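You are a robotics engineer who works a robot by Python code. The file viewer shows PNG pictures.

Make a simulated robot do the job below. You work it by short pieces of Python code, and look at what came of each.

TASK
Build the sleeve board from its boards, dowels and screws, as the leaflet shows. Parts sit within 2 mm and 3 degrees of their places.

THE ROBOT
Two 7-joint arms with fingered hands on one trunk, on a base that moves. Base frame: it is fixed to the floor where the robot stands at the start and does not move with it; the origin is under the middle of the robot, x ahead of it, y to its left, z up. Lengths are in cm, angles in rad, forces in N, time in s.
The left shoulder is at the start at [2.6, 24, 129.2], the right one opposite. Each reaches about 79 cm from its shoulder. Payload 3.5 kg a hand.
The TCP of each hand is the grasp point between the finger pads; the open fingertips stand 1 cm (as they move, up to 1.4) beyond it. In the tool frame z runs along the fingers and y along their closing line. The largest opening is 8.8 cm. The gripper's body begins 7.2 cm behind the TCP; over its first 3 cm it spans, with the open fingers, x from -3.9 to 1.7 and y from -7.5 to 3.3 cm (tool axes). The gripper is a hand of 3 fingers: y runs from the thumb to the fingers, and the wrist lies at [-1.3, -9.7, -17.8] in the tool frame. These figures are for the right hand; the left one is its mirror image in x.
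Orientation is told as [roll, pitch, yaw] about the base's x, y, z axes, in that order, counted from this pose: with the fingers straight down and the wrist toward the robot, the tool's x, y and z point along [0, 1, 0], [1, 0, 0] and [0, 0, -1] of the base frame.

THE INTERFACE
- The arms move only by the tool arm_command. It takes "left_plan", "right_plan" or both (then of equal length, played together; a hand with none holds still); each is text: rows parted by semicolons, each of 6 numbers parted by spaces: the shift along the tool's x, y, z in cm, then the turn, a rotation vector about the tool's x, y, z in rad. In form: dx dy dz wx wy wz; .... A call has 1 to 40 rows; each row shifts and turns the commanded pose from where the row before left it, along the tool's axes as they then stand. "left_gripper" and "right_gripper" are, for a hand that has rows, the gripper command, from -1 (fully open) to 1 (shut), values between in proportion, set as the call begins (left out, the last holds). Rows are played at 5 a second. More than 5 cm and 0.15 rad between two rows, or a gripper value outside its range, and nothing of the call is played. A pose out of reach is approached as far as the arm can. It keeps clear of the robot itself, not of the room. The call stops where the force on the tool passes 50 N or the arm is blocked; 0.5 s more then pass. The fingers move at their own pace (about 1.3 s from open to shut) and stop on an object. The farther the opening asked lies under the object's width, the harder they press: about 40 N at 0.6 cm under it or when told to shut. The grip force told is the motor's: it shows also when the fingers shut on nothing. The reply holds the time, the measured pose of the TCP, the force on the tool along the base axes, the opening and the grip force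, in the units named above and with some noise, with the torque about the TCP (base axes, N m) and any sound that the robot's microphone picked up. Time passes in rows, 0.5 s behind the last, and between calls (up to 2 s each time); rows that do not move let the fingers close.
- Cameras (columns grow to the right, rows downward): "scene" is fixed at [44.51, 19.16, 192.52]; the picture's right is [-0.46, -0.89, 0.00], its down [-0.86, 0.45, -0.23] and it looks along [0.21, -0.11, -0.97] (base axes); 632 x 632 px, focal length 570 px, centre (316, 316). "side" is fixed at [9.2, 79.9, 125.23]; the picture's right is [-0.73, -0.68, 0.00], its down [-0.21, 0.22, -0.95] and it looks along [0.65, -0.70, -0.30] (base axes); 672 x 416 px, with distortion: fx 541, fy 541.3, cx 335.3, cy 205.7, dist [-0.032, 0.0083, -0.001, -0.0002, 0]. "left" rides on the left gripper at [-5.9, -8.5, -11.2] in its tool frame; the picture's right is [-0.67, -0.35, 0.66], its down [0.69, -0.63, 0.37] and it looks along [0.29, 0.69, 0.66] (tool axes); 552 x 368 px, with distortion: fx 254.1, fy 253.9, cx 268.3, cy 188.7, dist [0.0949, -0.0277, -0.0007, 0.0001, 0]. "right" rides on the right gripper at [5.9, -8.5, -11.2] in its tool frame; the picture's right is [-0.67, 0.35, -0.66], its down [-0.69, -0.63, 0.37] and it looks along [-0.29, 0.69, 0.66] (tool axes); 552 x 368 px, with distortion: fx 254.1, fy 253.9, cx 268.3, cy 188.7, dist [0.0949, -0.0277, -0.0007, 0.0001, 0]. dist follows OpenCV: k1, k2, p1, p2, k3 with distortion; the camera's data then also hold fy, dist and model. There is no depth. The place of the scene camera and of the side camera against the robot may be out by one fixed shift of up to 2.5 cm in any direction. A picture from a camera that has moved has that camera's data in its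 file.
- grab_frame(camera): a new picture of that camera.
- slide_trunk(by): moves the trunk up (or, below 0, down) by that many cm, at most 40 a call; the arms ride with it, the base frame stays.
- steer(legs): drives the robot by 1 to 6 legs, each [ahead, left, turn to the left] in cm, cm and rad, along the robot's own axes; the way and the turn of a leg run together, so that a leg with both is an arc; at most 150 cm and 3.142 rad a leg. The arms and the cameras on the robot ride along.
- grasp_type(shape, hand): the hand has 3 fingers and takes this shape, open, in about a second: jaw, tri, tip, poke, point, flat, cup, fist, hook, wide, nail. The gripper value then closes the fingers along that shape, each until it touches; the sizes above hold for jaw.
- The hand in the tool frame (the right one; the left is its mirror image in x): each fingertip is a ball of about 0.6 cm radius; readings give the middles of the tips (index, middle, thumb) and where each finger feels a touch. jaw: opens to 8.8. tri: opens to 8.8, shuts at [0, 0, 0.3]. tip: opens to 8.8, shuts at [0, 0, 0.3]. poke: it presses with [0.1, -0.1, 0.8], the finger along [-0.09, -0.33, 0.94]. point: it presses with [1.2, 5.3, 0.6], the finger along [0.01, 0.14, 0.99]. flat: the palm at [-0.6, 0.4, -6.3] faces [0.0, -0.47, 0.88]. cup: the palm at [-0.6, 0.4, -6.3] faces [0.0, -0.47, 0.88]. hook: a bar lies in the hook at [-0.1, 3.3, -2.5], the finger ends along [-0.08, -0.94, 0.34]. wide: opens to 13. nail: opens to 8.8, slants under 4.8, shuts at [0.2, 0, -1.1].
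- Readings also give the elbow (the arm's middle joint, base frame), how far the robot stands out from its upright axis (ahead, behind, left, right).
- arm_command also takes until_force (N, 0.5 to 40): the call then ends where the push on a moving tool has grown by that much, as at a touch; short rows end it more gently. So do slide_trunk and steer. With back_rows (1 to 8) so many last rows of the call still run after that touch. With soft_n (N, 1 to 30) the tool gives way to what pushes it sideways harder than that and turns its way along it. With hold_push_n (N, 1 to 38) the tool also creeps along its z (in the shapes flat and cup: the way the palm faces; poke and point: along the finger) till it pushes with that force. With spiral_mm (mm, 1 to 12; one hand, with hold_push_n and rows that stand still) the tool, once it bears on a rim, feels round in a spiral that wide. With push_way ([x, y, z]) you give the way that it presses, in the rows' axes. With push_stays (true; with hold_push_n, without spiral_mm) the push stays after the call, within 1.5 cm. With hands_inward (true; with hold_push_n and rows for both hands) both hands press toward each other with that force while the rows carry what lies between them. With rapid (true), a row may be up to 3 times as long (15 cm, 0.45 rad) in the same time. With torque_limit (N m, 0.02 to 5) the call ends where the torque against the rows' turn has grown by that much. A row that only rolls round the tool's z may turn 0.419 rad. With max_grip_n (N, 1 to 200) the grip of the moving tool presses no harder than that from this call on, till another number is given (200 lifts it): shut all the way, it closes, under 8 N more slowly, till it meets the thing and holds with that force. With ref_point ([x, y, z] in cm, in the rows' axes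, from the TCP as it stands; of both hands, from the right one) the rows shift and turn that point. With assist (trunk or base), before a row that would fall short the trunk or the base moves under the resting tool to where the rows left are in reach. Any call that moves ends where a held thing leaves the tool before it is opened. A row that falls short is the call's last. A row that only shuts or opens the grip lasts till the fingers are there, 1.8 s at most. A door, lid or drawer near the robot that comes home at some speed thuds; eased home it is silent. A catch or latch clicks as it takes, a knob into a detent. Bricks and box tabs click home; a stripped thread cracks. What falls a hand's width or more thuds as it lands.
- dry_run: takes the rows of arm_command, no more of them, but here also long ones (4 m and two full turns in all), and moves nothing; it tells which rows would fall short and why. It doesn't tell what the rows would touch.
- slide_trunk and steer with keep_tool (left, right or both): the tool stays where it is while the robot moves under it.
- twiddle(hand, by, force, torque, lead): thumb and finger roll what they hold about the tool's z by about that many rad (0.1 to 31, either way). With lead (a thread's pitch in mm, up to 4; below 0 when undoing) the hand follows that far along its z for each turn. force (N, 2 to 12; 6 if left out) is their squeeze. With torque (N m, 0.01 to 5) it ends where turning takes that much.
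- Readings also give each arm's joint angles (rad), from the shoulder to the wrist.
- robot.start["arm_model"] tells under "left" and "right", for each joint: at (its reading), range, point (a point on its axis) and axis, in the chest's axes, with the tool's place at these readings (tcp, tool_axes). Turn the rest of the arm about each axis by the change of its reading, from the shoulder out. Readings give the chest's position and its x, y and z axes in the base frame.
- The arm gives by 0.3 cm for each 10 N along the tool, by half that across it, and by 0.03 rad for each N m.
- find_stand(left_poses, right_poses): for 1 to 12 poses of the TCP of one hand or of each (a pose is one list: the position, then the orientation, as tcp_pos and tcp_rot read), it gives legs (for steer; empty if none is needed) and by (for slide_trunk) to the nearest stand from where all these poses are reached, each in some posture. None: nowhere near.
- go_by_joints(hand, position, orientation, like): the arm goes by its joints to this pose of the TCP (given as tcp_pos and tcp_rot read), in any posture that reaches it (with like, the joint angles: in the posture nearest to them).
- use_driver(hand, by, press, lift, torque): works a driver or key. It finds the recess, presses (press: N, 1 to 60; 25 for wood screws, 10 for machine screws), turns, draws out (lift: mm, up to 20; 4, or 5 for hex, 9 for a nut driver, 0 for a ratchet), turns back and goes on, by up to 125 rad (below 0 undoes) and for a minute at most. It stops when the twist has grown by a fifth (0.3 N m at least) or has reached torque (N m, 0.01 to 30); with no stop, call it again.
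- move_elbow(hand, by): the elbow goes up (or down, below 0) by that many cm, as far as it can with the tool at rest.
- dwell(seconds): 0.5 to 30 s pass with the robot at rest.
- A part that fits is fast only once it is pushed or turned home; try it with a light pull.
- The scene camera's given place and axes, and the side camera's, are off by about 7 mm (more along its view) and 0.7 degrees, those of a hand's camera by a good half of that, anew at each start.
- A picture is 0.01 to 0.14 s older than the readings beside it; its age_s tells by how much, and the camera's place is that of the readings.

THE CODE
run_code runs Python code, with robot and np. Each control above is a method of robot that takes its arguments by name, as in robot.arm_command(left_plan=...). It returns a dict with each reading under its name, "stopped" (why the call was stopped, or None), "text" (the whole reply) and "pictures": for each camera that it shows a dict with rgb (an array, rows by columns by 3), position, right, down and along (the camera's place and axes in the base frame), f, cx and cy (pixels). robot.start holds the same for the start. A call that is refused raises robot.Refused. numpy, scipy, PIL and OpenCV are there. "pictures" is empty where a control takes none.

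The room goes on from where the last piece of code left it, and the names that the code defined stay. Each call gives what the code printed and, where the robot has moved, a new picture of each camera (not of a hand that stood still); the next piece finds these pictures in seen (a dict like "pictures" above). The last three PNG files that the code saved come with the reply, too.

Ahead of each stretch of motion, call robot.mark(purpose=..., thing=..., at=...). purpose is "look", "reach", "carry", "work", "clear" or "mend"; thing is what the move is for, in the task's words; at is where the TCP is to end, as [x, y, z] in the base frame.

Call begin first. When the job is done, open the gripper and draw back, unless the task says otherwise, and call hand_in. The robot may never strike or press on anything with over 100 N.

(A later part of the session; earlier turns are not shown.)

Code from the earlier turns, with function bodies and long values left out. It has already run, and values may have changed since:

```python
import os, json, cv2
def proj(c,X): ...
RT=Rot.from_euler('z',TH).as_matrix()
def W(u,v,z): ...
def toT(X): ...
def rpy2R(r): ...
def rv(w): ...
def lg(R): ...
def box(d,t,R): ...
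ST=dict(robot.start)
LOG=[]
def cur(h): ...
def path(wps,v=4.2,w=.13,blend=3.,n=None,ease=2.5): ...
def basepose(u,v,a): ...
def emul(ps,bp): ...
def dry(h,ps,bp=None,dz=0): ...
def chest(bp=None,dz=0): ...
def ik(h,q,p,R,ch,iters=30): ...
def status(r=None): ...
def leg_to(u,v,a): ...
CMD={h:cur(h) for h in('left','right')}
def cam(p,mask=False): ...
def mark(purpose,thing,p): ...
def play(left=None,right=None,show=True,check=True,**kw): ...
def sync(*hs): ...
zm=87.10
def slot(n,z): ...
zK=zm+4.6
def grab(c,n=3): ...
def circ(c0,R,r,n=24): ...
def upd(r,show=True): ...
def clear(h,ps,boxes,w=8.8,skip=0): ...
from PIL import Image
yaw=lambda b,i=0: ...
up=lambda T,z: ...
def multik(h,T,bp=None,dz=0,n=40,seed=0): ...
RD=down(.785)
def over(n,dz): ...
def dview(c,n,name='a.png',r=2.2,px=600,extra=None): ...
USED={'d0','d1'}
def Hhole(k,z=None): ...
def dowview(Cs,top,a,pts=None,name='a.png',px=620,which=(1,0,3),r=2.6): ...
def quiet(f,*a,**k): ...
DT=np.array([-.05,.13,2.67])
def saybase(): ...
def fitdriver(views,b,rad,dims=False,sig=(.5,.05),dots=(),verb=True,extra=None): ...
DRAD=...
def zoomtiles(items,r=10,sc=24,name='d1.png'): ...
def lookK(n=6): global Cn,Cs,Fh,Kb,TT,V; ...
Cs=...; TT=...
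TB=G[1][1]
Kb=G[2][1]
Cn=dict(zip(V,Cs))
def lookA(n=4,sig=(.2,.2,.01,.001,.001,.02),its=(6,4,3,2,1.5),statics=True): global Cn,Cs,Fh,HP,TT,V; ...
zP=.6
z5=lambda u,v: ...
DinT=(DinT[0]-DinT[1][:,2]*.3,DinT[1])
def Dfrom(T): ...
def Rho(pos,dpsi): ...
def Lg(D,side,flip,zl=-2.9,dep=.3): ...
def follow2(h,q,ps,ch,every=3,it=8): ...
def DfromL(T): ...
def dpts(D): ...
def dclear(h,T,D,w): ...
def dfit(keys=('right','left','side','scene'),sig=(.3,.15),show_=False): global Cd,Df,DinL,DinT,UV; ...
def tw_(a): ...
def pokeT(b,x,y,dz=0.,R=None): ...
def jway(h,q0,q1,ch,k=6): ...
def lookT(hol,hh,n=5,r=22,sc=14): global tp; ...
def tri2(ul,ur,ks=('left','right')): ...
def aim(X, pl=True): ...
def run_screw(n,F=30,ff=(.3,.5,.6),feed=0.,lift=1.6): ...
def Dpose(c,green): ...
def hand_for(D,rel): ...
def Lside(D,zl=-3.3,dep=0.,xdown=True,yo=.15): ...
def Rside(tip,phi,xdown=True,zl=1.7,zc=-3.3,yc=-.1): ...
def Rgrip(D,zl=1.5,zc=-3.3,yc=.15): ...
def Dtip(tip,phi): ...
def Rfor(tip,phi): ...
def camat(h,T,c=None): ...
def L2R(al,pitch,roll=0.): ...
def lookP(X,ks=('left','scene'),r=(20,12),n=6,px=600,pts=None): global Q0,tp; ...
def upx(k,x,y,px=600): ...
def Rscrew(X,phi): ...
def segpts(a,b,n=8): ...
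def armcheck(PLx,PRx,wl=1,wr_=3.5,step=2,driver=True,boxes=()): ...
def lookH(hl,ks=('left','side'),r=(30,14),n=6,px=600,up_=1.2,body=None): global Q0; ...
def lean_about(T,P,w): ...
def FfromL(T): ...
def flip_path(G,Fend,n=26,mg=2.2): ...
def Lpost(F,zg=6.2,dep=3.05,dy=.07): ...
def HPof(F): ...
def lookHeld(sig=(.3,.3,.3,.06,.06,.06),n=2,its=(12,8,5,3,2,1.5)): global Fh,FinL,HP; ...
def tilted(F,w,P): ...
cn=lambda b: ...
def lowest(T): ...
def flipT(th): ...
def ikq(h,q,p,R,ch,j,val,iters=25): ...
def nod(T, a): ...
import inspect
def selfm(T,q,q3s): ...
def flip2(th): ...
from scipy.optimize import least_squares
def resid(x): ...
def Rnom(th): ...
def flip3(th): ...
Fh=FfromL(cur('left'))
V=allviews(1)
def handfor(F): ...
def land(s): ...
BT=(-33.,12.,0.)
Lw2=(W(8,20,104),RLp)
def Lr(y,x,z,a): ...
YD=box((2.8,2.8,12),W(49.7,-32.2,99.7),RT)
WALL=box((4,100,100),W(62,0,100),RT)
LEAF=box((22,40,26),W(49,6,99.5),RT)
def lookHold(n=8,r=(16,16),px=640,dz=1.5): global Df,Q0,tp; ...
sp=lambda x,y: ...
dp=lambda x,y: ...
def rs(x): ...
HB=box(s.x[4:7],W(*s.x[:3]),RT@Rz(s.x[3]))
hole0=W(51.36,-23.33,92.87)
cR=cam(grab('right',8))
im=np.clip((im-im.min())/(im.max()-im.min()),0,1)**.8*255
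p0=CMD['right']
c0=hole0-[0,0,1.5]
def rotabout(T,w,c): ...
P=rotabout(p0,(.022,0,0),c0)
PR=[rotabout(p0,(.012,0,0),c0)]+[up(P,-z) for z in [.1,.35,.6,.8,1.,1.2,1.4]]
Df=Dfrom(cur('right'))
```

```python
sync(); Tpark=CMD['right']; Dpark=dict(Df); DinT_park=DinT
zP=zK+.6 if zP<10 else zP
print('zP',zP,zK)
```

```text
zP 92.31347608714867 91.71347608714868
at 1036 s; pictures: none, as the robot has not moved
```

```python
zP=zK+1.12
Rpark=emul([over('d6',8.5)],basepose(*BT))[0]; print(toT(Rpark[0]))
p0=CMD['right']; zt_=p0[1][:,2]*[1,1,0]; zt_/=np.linalg.norm(zt_)
W1=(p0[0]-zt_*7.5+[0,0,1.5],p0[1]); W2=(p0[0]-zt_*12+[0,0,4],p0[1]@rv(.12*lg(p0[1].T@Rpark[1])))
PR=[p0]*3+path([p0,W1,W2,Rpark],v=3.6,w=.13,blend=3,ease=2.5); print(len(PR))
HOLD=box((6.5,19.2,7.1),HB['t'],HB['R'])
clear('right',PR[3:],{'yellow':YD,'wall':WALL,'leaf':LEAF,'driver':Dpark,'holder':HOLD,'top':TB},w=7.2)
print([round(dclear('right',T,Dpark,7.2),1) for T in PR[2:12]])
q=follow2('right',ST['right_joint angles'],PR,chest(),every=3)
print(dry('right',PR).split('\n')[0])
multik('right',Rpark);
```

```text
[ 25.641 -12.22  101.333]
20
right {'yellow': (1.9, 'row', 1, 'pt', 2), 'wall': (4.0, 'row', 0, 'pt', 1), 'leaf': (-0.5, 'row', 8, 'pt', 1), 'driver': (0.3, 'row', 0, 'pt', 8), 'holder': (7.3, 'row', 0, 'pt', 15), 'top': (13.1, 'row', 16, 'pt', 0)}
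[np.float64(-0.3), np.float64(0.3), np.float64(0.8), np.float64(1.5), np.float64(2.7), np.float64(5.2), np.float64(7.1), np.float64(9.0), np.float64(10.8), np.float64(12.6)]
0 [ 0.53  1.25 -0.92  1.05 -1.08 -0.53  1.48] dq 0.03 0.00 0.000 el [ 12. -39. 120.] wr [ 35. -29. 107.] tcp [ 54. -25. 104.]
3 [ 0.51  1.26 -0.91  1.1  -1.02 -0.54  1.42] dq 0.06 0.00 0.000 el [ 11. -40. 121.] wr [ 34. -29. 107.] tcp [ 54. -25. 104.]
6 [ 0.36  1.47 -0.85  1.61 -0.5  -0.76  1.09] dq 0.19 0.00 0.000 el [  9. -45. 125.] wr [ 27. -27. 110.] tcp [ 46. -22. 107.]
9 [ 0.44  1.68 -0.92  1.89  0.04 -0.63  0.86] dq 0.16 0.00 0.000 el [  9. -46. 131.] wr [ 23. -26. 117.] tcp [ 40. -20. 107.]
12 [ 0.68  1.74 -1.12  1.94  0.67 -0.44  0.43] dq 0.25 0.00 0.000 el [  9. -45. 134.] wr [ 23. -24. 120.] tcp [ 35. -17. 105.]
15 [ 0.93  1.72 -1.36  1.9   1.62 -0.42 -0.27] dq 0.33 0.00 0.000 el [ 10. -44. 134.] wr [ 24. -23. 120.] tcp [ 30. -15. 103.]
18 [ 0.92  1.64 -1.33  1.81  2.24 -0.59 -0.61] dq 0.11 0.00 0.000 el [ 11. -43. 133.] wr [ 26. -22. 119.] tcp [ 26. -12. 101.]
19 [ 0.91  1.64 -1.32  1.8   2.27 -0.61 -0.63] dq 0.03 0.00 0.000 el [ 11. -42. 133.] wr [ 26. -22. 119.] tcp [ 26. -12. 101.]
every row is in reach
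   [ 1.42  1.63 -1.95  1.8  -0.85  0.47  2.01] elbow [ 12. -40. 136.] wrist [ 26. -22. 119.]
   [0.44 0.24 0.71 1.78 2.59 2.74 0.91] elbow [  2. -23. 104.] wrist [ 26. -22. 119.]
   [-1.13  2.52  0.31  1.66  0.47  0.51  1.  ] elbow [ 11. -32. 142.] wrist [ 26. -22. 119.]
   [ 0.49  1.55 -0.78  1.78  2.12 -0.79 -0.45] elbow [ 10. -44. 129.] wrist [ 26. -22. 119.]
   [ 0.21  1.31 -0.28  1.77 -1.81  1.13  2.26] elbow [  8. -45. 121.] wrist [ 26. -22. 119.]
at 1036 s; pictures: scene, side
```

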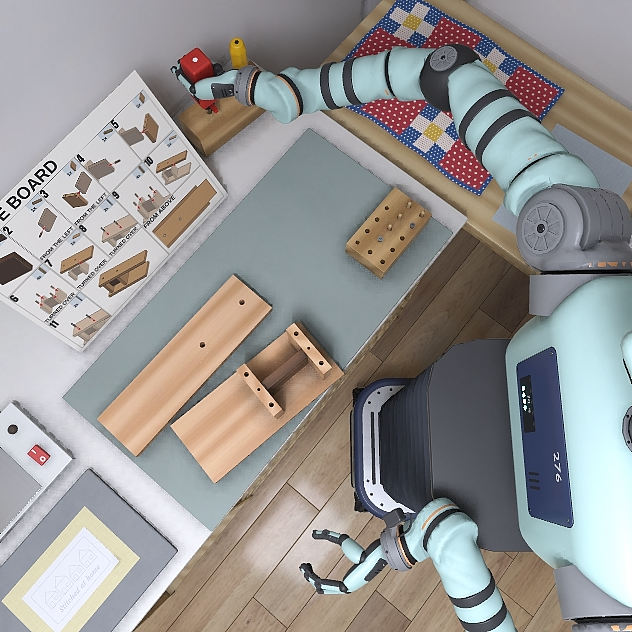

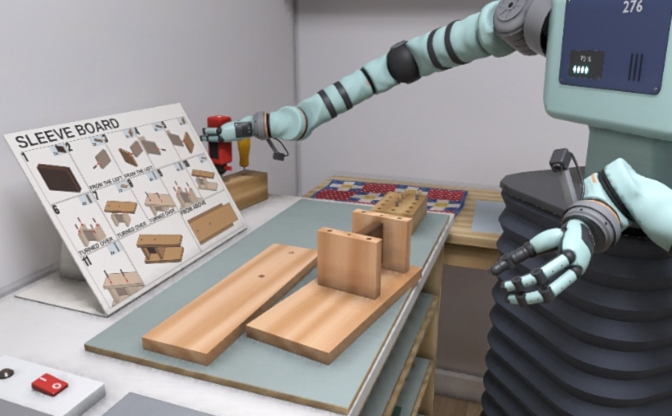

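```python
W3=(W(34,-22,106),p0[1]@rv(.5*lg(p0[1].T@Rpark[1]))); W2=(p0[0]-zt_*12+[0,0,3.5]+RT@[0,-1,0],W2[1])
PR=[p0]*4+path([p0,W1,W2,W3,Rpark],v=3.4,w=.12,blend=3,ease=3)
clear('right',PR[3:],{'yellow':YD,'leaf':LEAF,'driver':Dpark},w=7.8)
mark('clear','electric driver',Rpark[0])
r=play(right=PR,right_gripper=1-2*7.8/8.8); print(ST['right_joint angles'])
Df=Dpark; vs=[dict(cam(grab(k,3)),sig=(.08,.001)) for k in('side','scene')]; Dnow,_,Cd,UV=fitdriver(vs,Df,DRAD,sig=(.3,.15),verb=False); print(toT(Dnow['t']),lg(RT.T@Dnow['R']))
```

```text
right {'yellow': (1.5, 'row', 2, 'pt', 2), 'leaf': (2.5, 'row', 7, 'pt', 3), 'driver': (-0.3, 'row', 0, 'pt', 10)}
L [-15.028  25.481 100.44 ] dcmd [-0.165 -0.158  0.08 ] [ 0.001 -0.002  0.001] F [-0.1  0.5 -0.5] M [0.01 0.02 0.01] w 3.53 0.1
R [ 25.536 -12.421 100.98 ] dcmd [-0.105 -0.202 -0.353] [-0.009  0.001  0.002] F [ 0.1 -0.4  0. ] M [-0.01 -0.02 -0.01] w 8.05 0.0
  > right joints allow a turn about the tool's z of: [0.175, -4.014]
  > stops so far: 1, the hardest at 77 N
[0.738, 1.625, -1.119, 1.808, 2.203, -0.661, -0.553]
[ 51.196 -23.559 102.986] [ 0.011 -0.016 -0.139]
at 1042 s; pictures: scene, right, side
```

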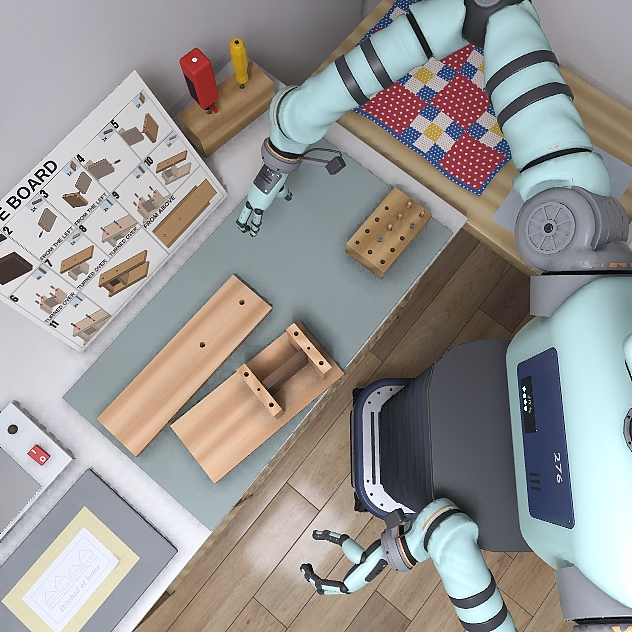

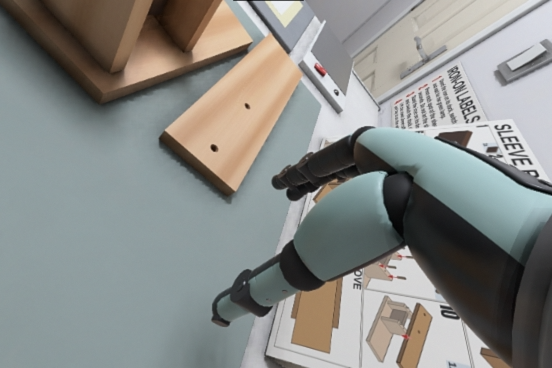

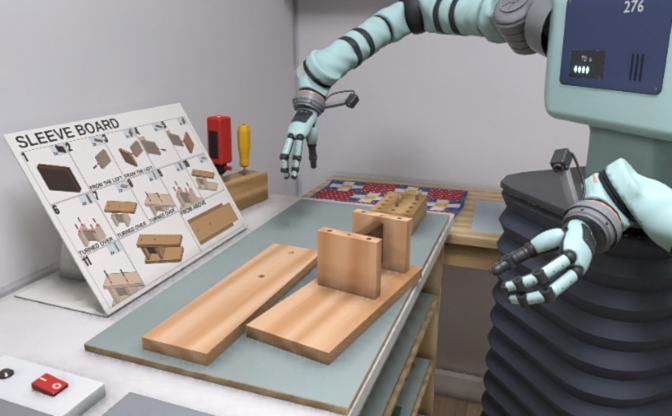

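```python
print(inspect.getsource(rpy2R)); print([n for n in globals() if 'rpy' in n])
Lpark=emul([Lw2],basepose(*BT))[0]
def R2rpy(R):
    s=least_squares(lambda x:lg(rpy2R(x)@R.T),[0,0,.5]); assert np.abs(s.fun).max()<1e-4; return [float(t) for t in s.x]
print(toT(Lpark[0]),R2rpy(Lpark[1]),leg_to(*BT))
for nm,T in (('Bn',(Hhole('Bn',98.6)-RD@DT,RD)),('Af',(Hhole('Af',98.6)-RD@DT,RD)),('d8',over('d8',0)),('d9',over('d9',0))):
    q,ep,er,el,wr=ik('right',ST['right_joint angles'],*T,chest(basepose(*BT)),80); print(nm,np.round(q,2),ep,np.round(toT(el)))
```

```text
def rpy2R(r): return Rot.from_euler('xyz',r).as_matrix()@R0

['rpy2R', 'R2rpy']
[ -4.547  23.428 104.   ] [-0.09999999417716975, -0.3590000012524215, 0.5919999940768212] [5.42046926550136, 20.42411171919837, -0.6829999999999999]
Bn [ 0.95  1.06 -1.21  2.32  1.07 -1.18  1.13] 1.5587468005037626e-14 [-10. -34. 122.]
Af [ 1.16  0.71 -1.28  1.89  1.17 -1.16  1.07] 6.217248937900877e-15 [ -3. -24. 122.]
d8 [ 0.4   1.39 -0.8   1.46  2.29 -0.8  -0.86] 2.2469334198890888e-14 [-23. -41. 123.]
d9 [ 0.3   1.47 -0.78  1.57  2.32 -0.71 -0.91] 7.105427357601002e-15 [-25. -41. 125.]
at 1042 s; pictures: none, as the robot has not moved
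```

```python
mark('reach','dowel',Lw2[0])
r=robot.go_by_joints(hand='left',position=[float(t) for t in Lpark[0]],orientation=R2rpy(Lpark[1]),like=[.27,.52,-.49,2.29,.77,-1.39,.82]); upd(r,False); sync('left'); status(r); print(ST['left_joint angles'])
if not r.get('stopped'):
    mark('reach','dowel',over('d6',8.5)[0])
    r=robot.steer(legs=[leg_to(*BT)]); upd(r,False); sync(); status(r); saybase()
```

```text
L [ -4.6    23.351 103.98 ] dcmd [0. 0. 0.] [0. 0. 0.] F [-0.1 -0.3 -0.1] M [-0.01 -0.02 -0.05] w 3.49 0.0
R [ 25.57  -12.392 101.01 ] dcmd [-0.071 -0.173 -0.323] [-0.009  0.001 -0.   ] F [0.2 0.4 1.6] M [-0.01 -0.02  0.  ] w 8.04 0.1
  > stops so far: 1, the hardest at 77 N
[0.384, 0.696, -0.623, 2.297, 0.737, -1.293, 1.012]
L [  7.833  20.163 103.95 ] dcmd [0. 0. 0.] [0. 0. 0.] F [-0.1  0.6  1.1] M [ 0.    0.01 -0.02] w 3.49 0.0
R [  8.853 -26.485 101.06 ] dcmd [0. 0. 0.] [0. 0. 0.] F [-0.3  0.1 -0.6] M [ 0.03  0.01 -0.01] w 8.04 0.1
  > stops so far: 1, the hardest at 77 N
base [-33.036  12.057] 0.004 [-36.2, 9.2]
at 1048 s; pictures: scene, right, left, side
```

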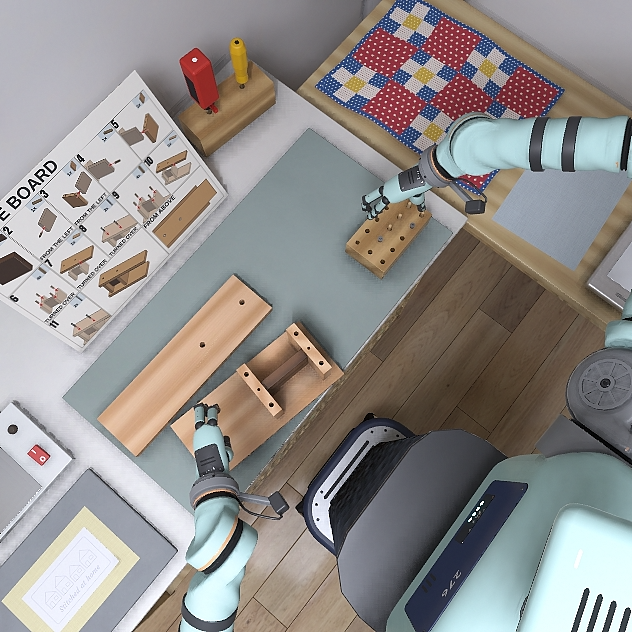

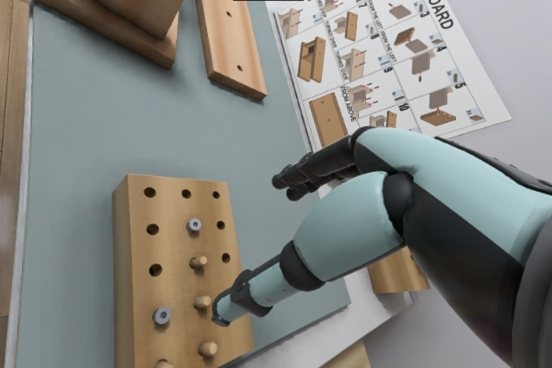

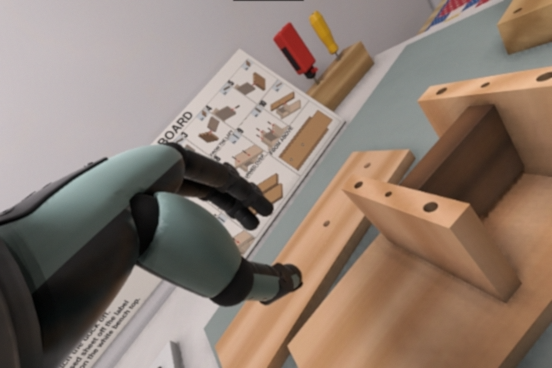

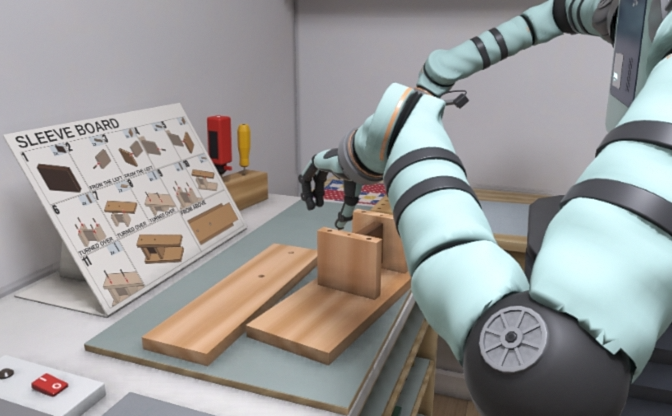

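```python
zH=zm+1.8+9.0
def kfit():
    lookK(3); return Cs,TT
r=robot.grasp_type(shape='tri',hand='right'); upd(r,False)
quiet(lookK,3); print(toT(Kb['t']),yaw(Kb),(TT['right'][0]-cur('right')[0])@RT)
def godowel(n,first=False):
    global Cs,TT
    p0=CMD['right']; Pd=over(n,0); Po=over(n,2.3)
    pr=(path([p0,Po],v=2.,n=6,ease=1.5) if first else [p0]+path([p0,up(p0,3),(Po[0]+RT@[0,7,6.5],Po[1]),Po],v=4.2,blend=2,ease=1.5))+path([Po,Pd],n=4,ease=1)
    mark('reach','dowel',Pd[0]); r=play(right=pr,right_gripper=1-2*1.7/8.8,check=True,show=False)
    quiet(lookK,3); d=(slot(n,zK+1.35)-TT['right'][0])@TT['right'][1]; print(r.get('stopped'),'K',toT(Kb['t']),'dowel in tool',d,'F',ST['right_contact_force'],ST['right_fingertips'])
    dview(Cn['right'],n,r=2.5,px=500,name='k.png'); return d
d=godowel('d6',True)
```

```text
[  9.003 -26.596  89.433] -0.004548544745229304 [ 0.186  0.244 -0.122]
None K [  9.013 -26.604  89.433] dowel in tool [-0.013 -0.059 -0.317] F [1.0, 0.8, 2.2] [[0.83, 1.45, 0.26], [-0.69, 1.37, 0.33], [0.0, -1.51, 0.24]]
at 1051 s; pictures: scene, right, side, k.png
```

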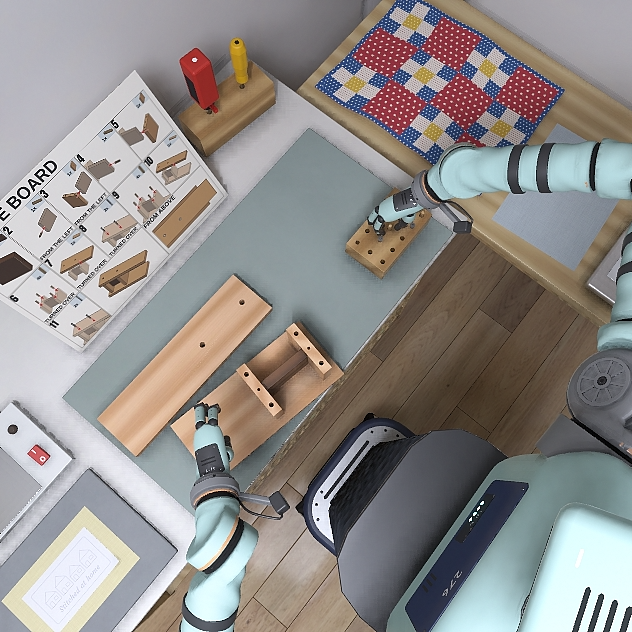

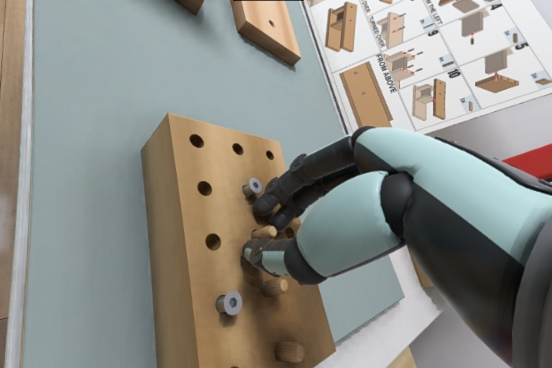

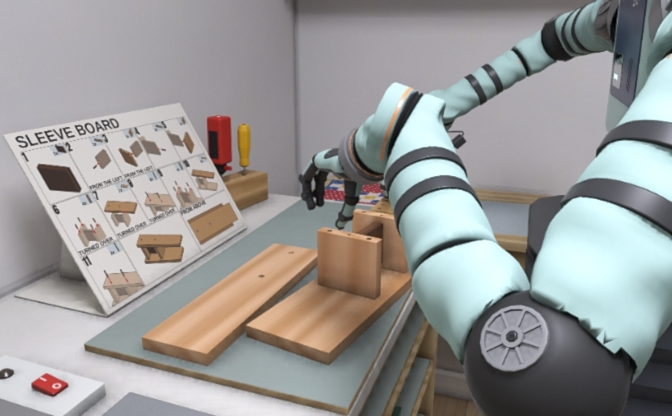

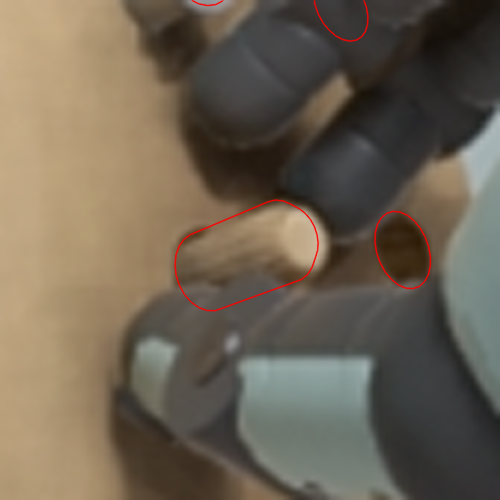

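```python
def lookD_(k,h=None):
    global Cs
    quiet(lookA,3,sig=(.1,.1,.01,.001,.001,.01)); T=TT['right']; e=Hhole(k,zH)-(T[0]+T[1]@DT); print('foot',toT(Fh['t']),round(yaw(Fh),3),'hole - dowel end',e@RT)
    dowview(Cs,T[0]+T[1]@(DT-[0,0,3]),T[1][:,2],[circ(Hhole(k),RT,.42)],which=(1,0,3),px=520)
def take2(n,k,d):
    CMD['right']=(CMD['right'][0]+.8*(TT['right'][0]-CMD['right'][0]),CMD['right'][1]@(np.eye(3)))
    p0=CMD['right']; P=(p0[0]+p0[1]@(d-[-.02,.08,-.3]),p0[1]); Pv=(Hhole(k,zH+.7)-RD@DT+RT@[-.04,.08,0],RD)
    pr=[P]*6+[up(P,.5),up(P,1.6)]+path([up(P,1.6),up(P,4),(W(toT(Pv[0])[0]*.5+4.5,-13,102.5),RD),(Pv[0]+RT@[0,-3,1.6],RD),Pv],v=4.2,blend=2,ease=1.5)
    mark('carry','dowel',Pv[0]); r=play(right=pr,right_gripper=1,max_grip_n=5,check=True,show=False); USED.add(n)
    print(r.get('stopped'),ST['right_fingertips'],ST.get('right_touch'),ST['clock']); lookD_(k)
print([ (k,np.round(toT(Hhole(k)),2).tolist()) for k in('Af','An','Bf','Bn')],list(V))
take2('d6','Af',d)
```

```text
[('Af', [10.82, 11.45, 97.92]), ('An', [4.34, 12.7, 97.9]), ('Bf', [8.79, 0.85, 97.88]), ('Bn', [2.31, 2.09, 97.86])] ['left', 'right', 'scene', 'side']
None [[0.8, 0.29, 0.41], [-0.73, 0.39, 0.34], [0.05, -0.55, 0.15]] [[0.43, 0.38, 0.23], [-0.36, 0.33, 0.31], [0.14, -0.03, 0.18]] 1055.7
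foot [ 7.899 13.421 88.032] -0.187 hole - dowel end [ 0.191 -0.193 -0.604]
at 1056 s; pictures: scene, right, side, a.png
```

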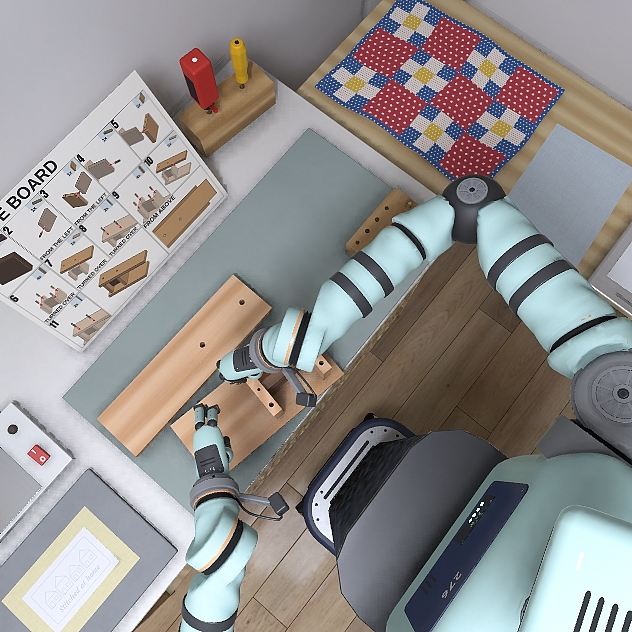

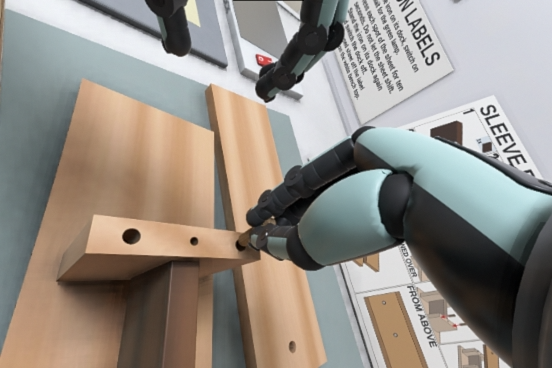

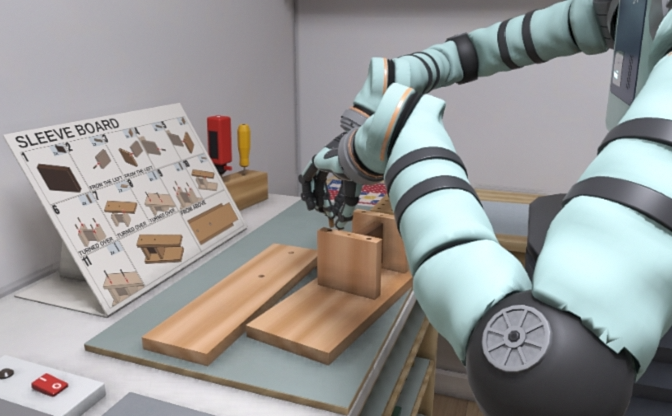

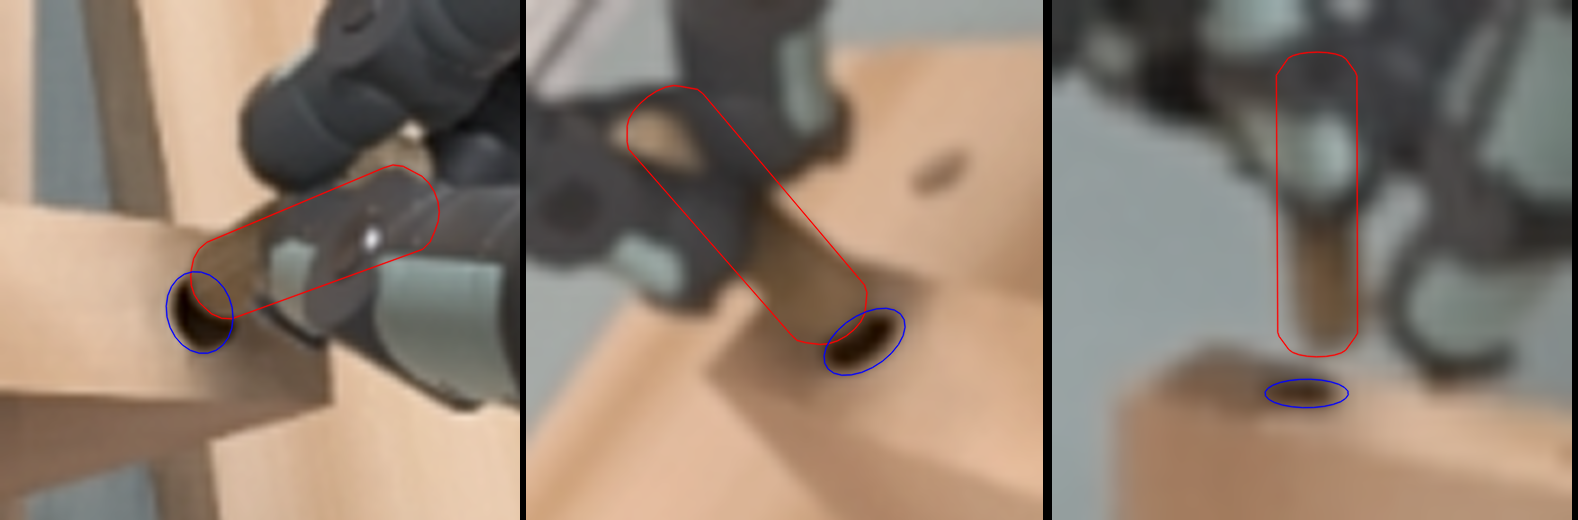

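```python
def insert2(k,extra=(0,0),depth=.55):
    T=TT['right']; p0=CMD['right']; e=Hhole(k,zH)-(T[0]+T[1]@DT)+RT@np.r_[extra,0]; P=(p0[0]+e,p0[1]); z0=-e[2]; L=np.linalg.norm(e[:2])
    pr=([(P[0]-e*[.4,.4,0]+[0,0,max(z0,.4)],P[1])] if L>.5 else [])+[up(P,max(z0*.6,.35)),up(P,.2),up(P,-.1),up(P,-depth)]
    mark('carry','dowel',pr[-1][0]); r=play(right=pr,check=False,show=False); print(r.get('stopped'),ST['right_contact_force'],ST['right_fingertips']); lookD_(k)
insert2('Af',(.04,0))
```

```text
None [-0.3, 0.1, 0.3] [[0.8, 0.29, 0.41], [-0.67, 0.3, 0.25], [0.05, -0.55, 0.15]]
foot [ 7.908 13.447 88.037] -0.187 hole - dowel end [-0.106  0.241  0.421]
at 1057 s; pictures: scene, right, side, a.png
```

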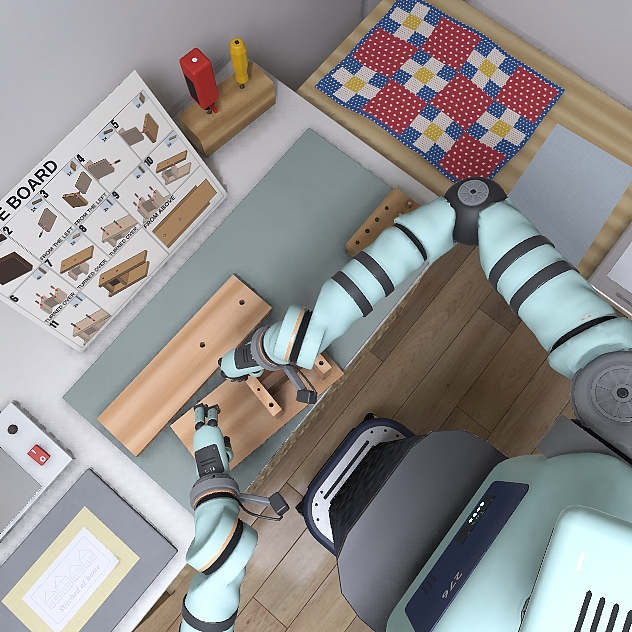

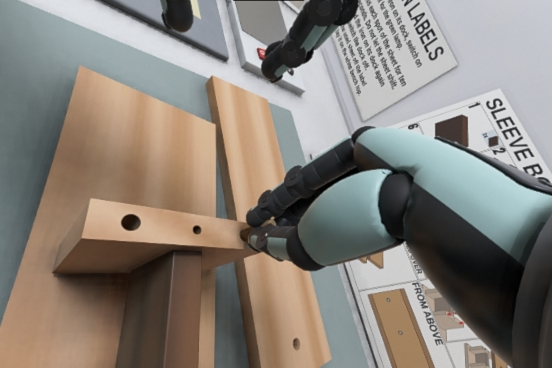

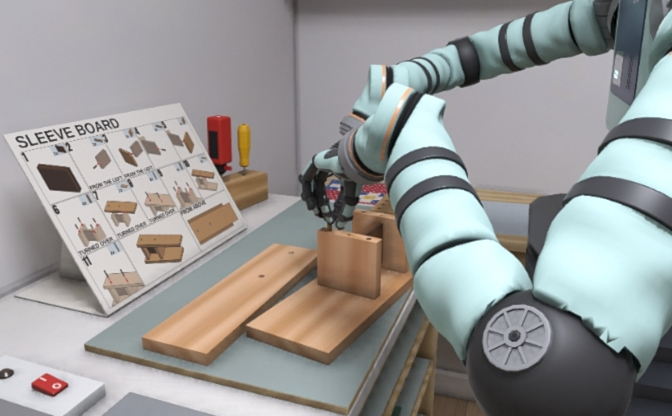

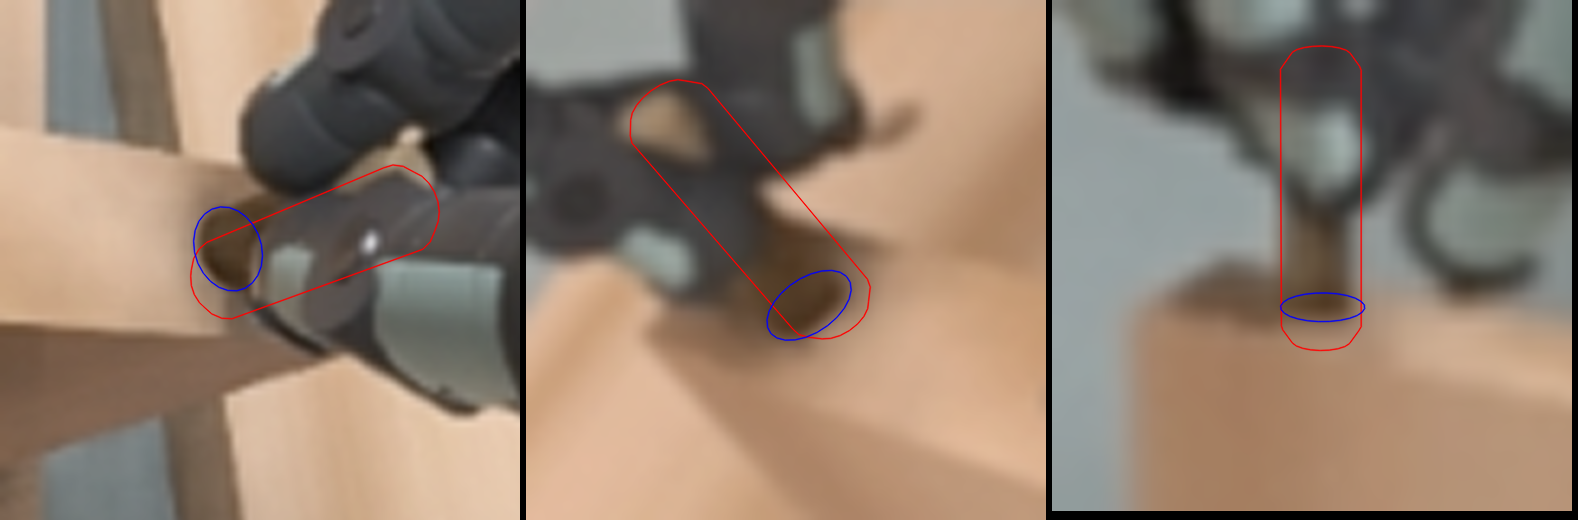

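```python
p0=CMD['right']; P=(p0[0]+RT@[-.06,.15,-.3],p0[1])
r=play(right=[P],check=False,show=False); print(ST['right_contact_force'],ST['right_fingertips'],toT(cur('right')[0]))
def godowel(n,first=False):
    global Cs,TT
    p0=CMD['right']; Pd=over(n,0); Po=over(n,2.3)
    pr=[p0]*2+path([p0,up(p0,3),(W(toT(p0[0])[0]*.5+4.5,-13,102.5),RD),(Po[0]+RT@[0,2,2.5],Po[1]),Po],v=4.2,blend=2,ease=1.5)+path([Po,Pd],n=4,ease=1)
    mark('reach','dowel',Pd[0]); r=play(right=pr,right_gripper=1-2*1.7/8.8,check=True,show=False)
    quiet(lookK,3); d=(slot(n,zK+1.35)-TT['right'][0])@TT['right'][1]; print(r.get('stopped'),'K',toT(Kb['t']),'dowel in tool',d,'F',ST['right_contact_force'],ST['right_fingertips'])
    dview(Cn['right'],n,r=2.5,px=500,name='k.png'); return d
d=godowel('d7')
```

```text
[1.4, -0.6, 4.8] [[0.76, 0.27, 0.22], [-0.67, 0.3, 0.25], [0.05, -0.55, 0.15]] [ 10.827  11.153 100.07 ]
None K [  9.011 -26.615  89.435] dowel in tool [ 0.042  0.168 -0.324] F [-0.6, 0.8, 1.3] [[0.73, 1.47, 0.37], [-0.66, 1.48, 0.27], [-0.02, -1.54, 0.24]]
at 1064 s; pictures: scene, right, side, k.png
```

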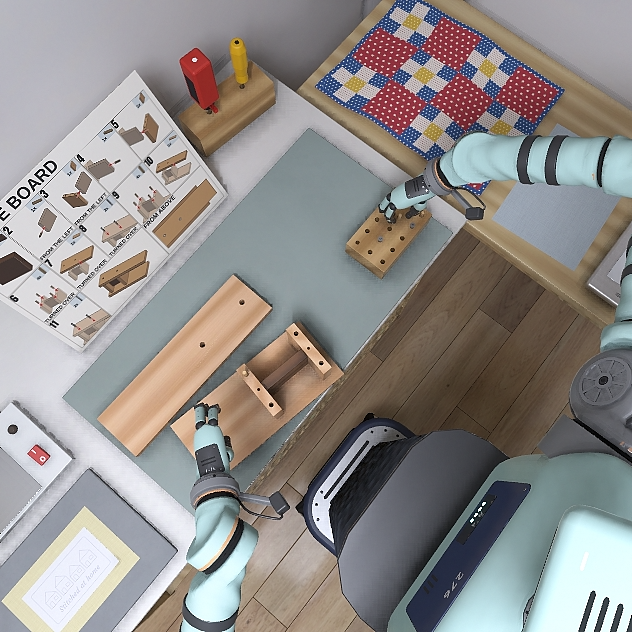

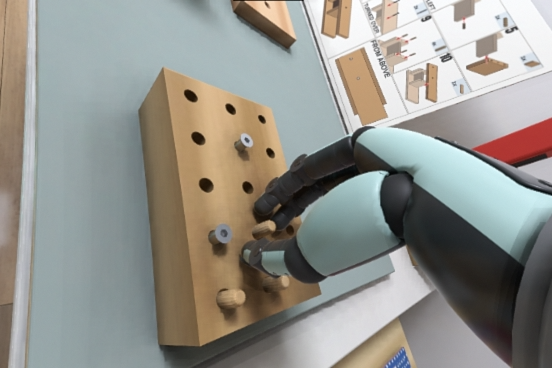

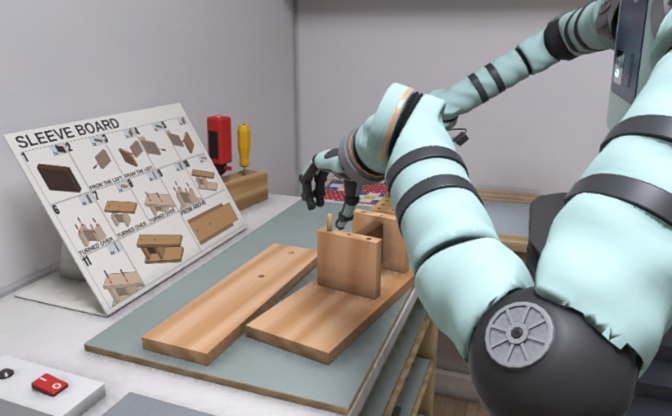

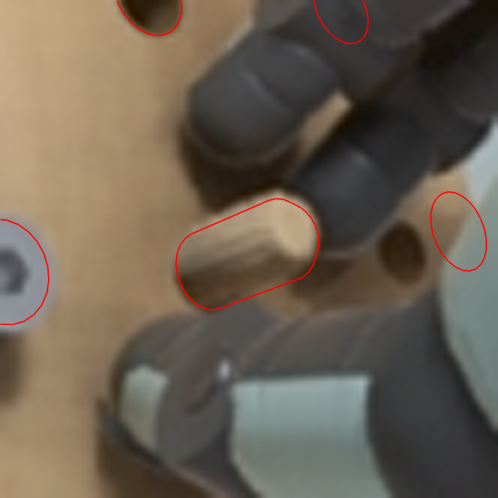

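```python
def take2(n,k,d):
    CMD['right']=(CMD['right'][0]+.8*(TT['right'][0]-CMD['right'][0]),CMD['right'][1]@(np.eye(3)))
    p0=CMD['right']; P=(p0[0]+p0[1]@(d-[-.02,.08,-.3]),p0[1]); Pv=(Hhole(k,zH+.7)-RD@DT+RT@[.03,.05,0],RD)
    pr=[P]*6+[up(P,.5),up(P,1.6)]+path([up(P,1.6),up(P,4),(W(toT(Pv[0])[0]*.5+4.5,-13,102.5),RD),(Pv[0]+RT@[0,-3,1.6],RD),Pv],v=4.,blend=2,ease=3)+[Pv]
    mark('carry','dowel',Pv[0]); r=play(right=pr,right_gripper=1,max_grip_n=5,check=True,show=False); USED.add(n)
    print(r.get('stopped'),ST['right_fingertips'],ST.get('right_touch'),ST['clock']); lookD_(k)
take2('d7','An',d)
```

```text
None [[0.66, 0.03, 0.27], [-0.84, 0.15, 0.21], [-0.01, -0.06, 0.18]] None 1068.8
foot [ 7.866 13.411 88.045] -0.189 hole - dowel end [ 0.156  0.117 -0.692]
at 1069 s; pictures: scene, right, side, a.png
```

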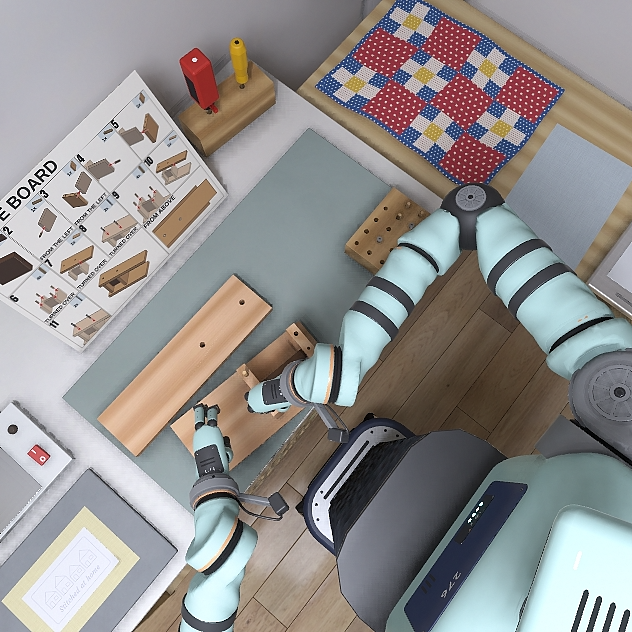

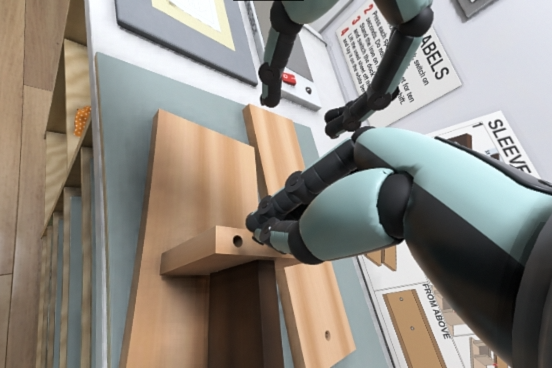

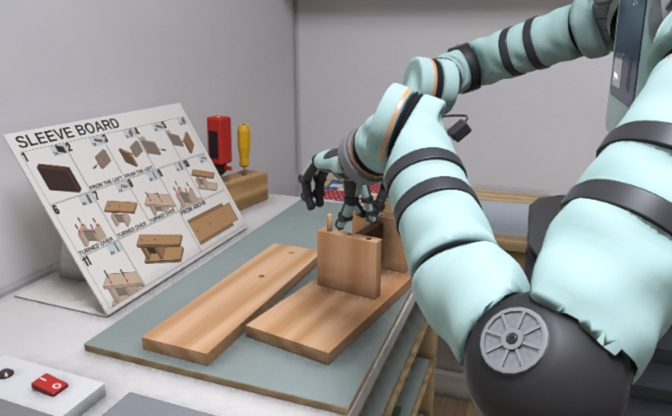

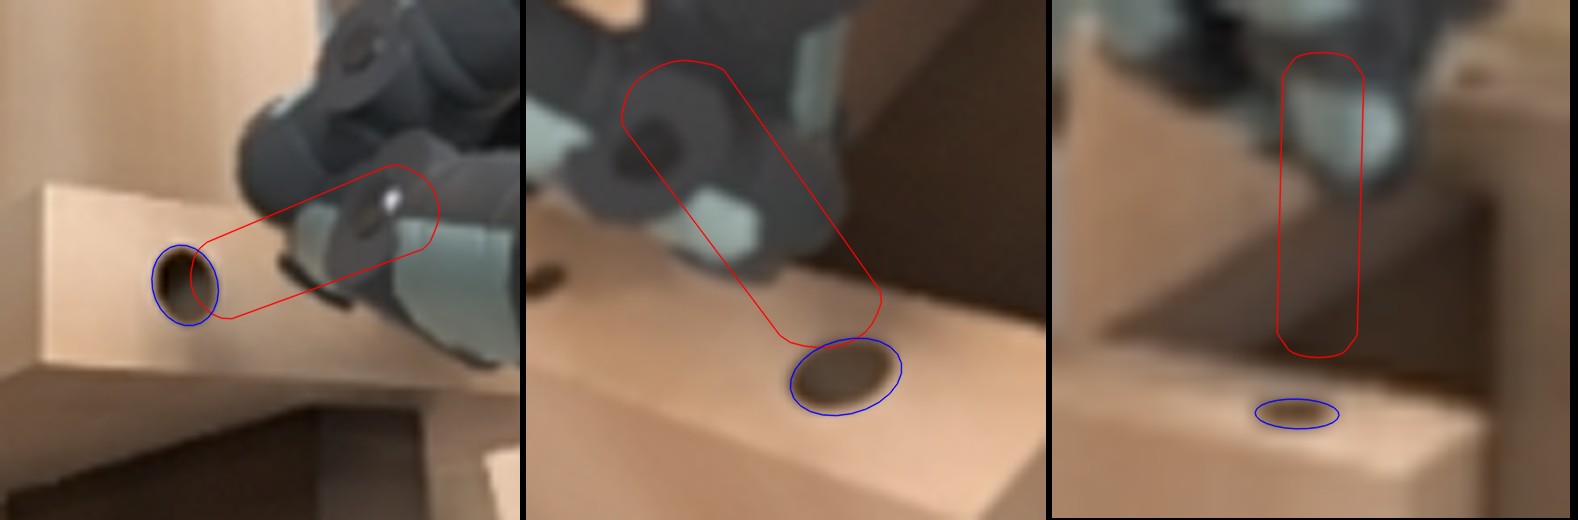

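```python
cC=Cn['scene']; pts=np.array([slot(k,zK+1.35) for k in('d7','d8','d9')]+[slot('d6',zK)])
zoomtiles([(cC,proj(cC,slot('d6',zK))[0],pts)],r=55,sc=9)
print(LOG[-1]['text'][-400:])
```

```text
(334, 174) 3, 1.335]
right_elbow: [62.5, -14.79, 120.41]
right joints allow a turn about the tool's z of: [1.047, -3.665]
trunk travel left (down, up): [-36.5, 9.0]
robot x, y, heading: [21.08, 6.86, 0.406]
stands out: [45.5, 25.6, 48.6, 41.7]
chest position: [19.17, 6.02, 128.78]
chest axes: [[0.9183, 0.395, -0.0257], [-0.3951, 0.9186, -0.0004], [0.0234, 0.0105, 0.9997]]
stops so far: 1, the hardest at 77 N
at 1069 s; pictures: d1.png
```

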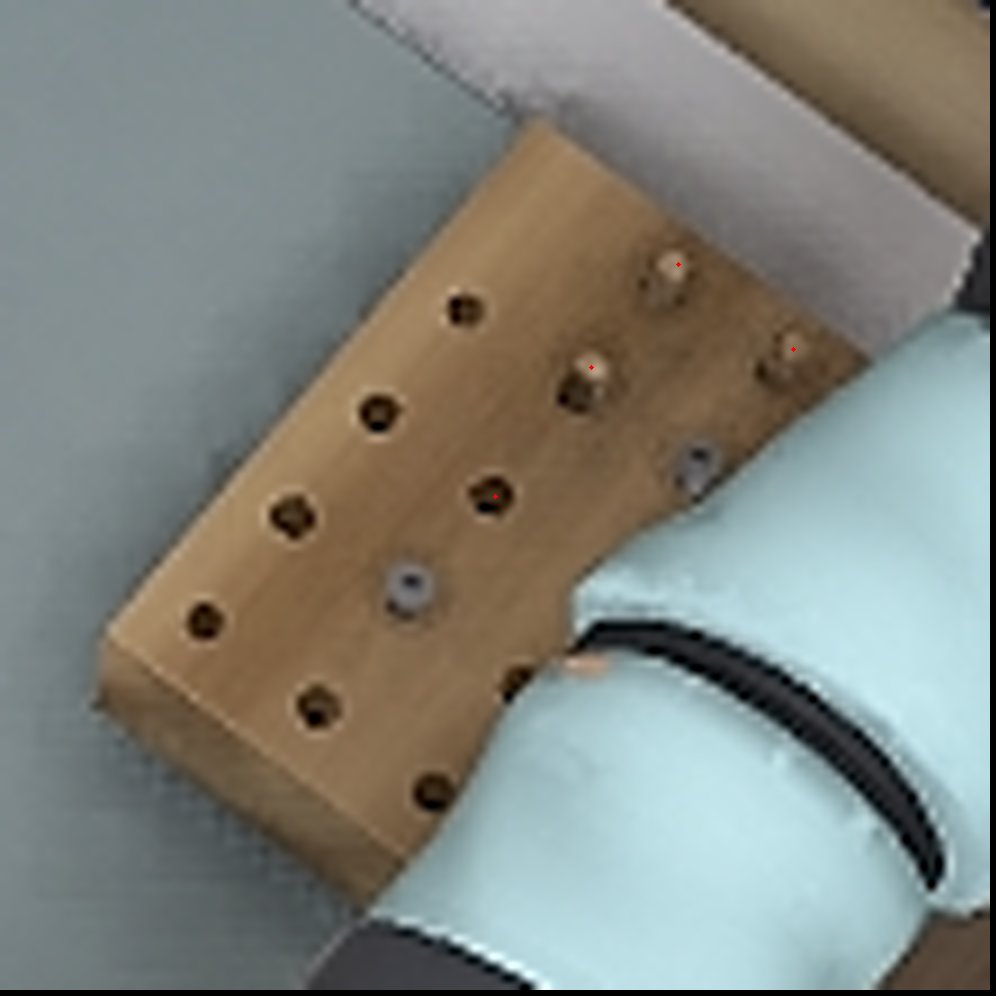

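```python
USED.discard('d7')
def godowel(n,purpose='reach'):
    global Cs,TT
    p0=CMD['right']; Pd=over(n,0); Po=over(n,2.3)
    pr=[p0]*(2 if purpose=='reach' else 0)+path([p0,up(p0,3 if purpose=='reach' else 1.5),(W(toT(p0[0])[0]*.5+4.5,-13,102.5),RD),(Po[0]+RT@[0,2,2.5],Po[1]),Po],v=4.2,blend=2,ease=1.5)+path([Po,Pd],n=4,ease=1)+[Pd]
    mark(purpose,'dowel',Pd[0]); r=play(right=pr,right_gripper=1-2*1.7/8.8,check=True,show=False)
    quiet(lookK,3); d=(slot(n,zK+1.35)-TT['right'][0])@TT['right'][1]; print(r.get('stopped'),'K',toT(Kb['t']),'dowel in tool',d,'F',ST['right_contact_force'],ST['right_fingertips'])
    dview(Cn['right'],n,r=2.5,px=500,name='k.png'); return d
d=godowel('d7','mend')
```

```text
None K [  9.086 -26.496  89.436] dowel in tool [ 0.025  0.196 -0.293] F [0.1, 1.1, -0.1] [[0.71, 1.54, 0.34], [-0.65, 1.57, 0.31], [0.04, -1.46, 0.33]]
at 1073 s; pictures: scene, right, side, k.png
```

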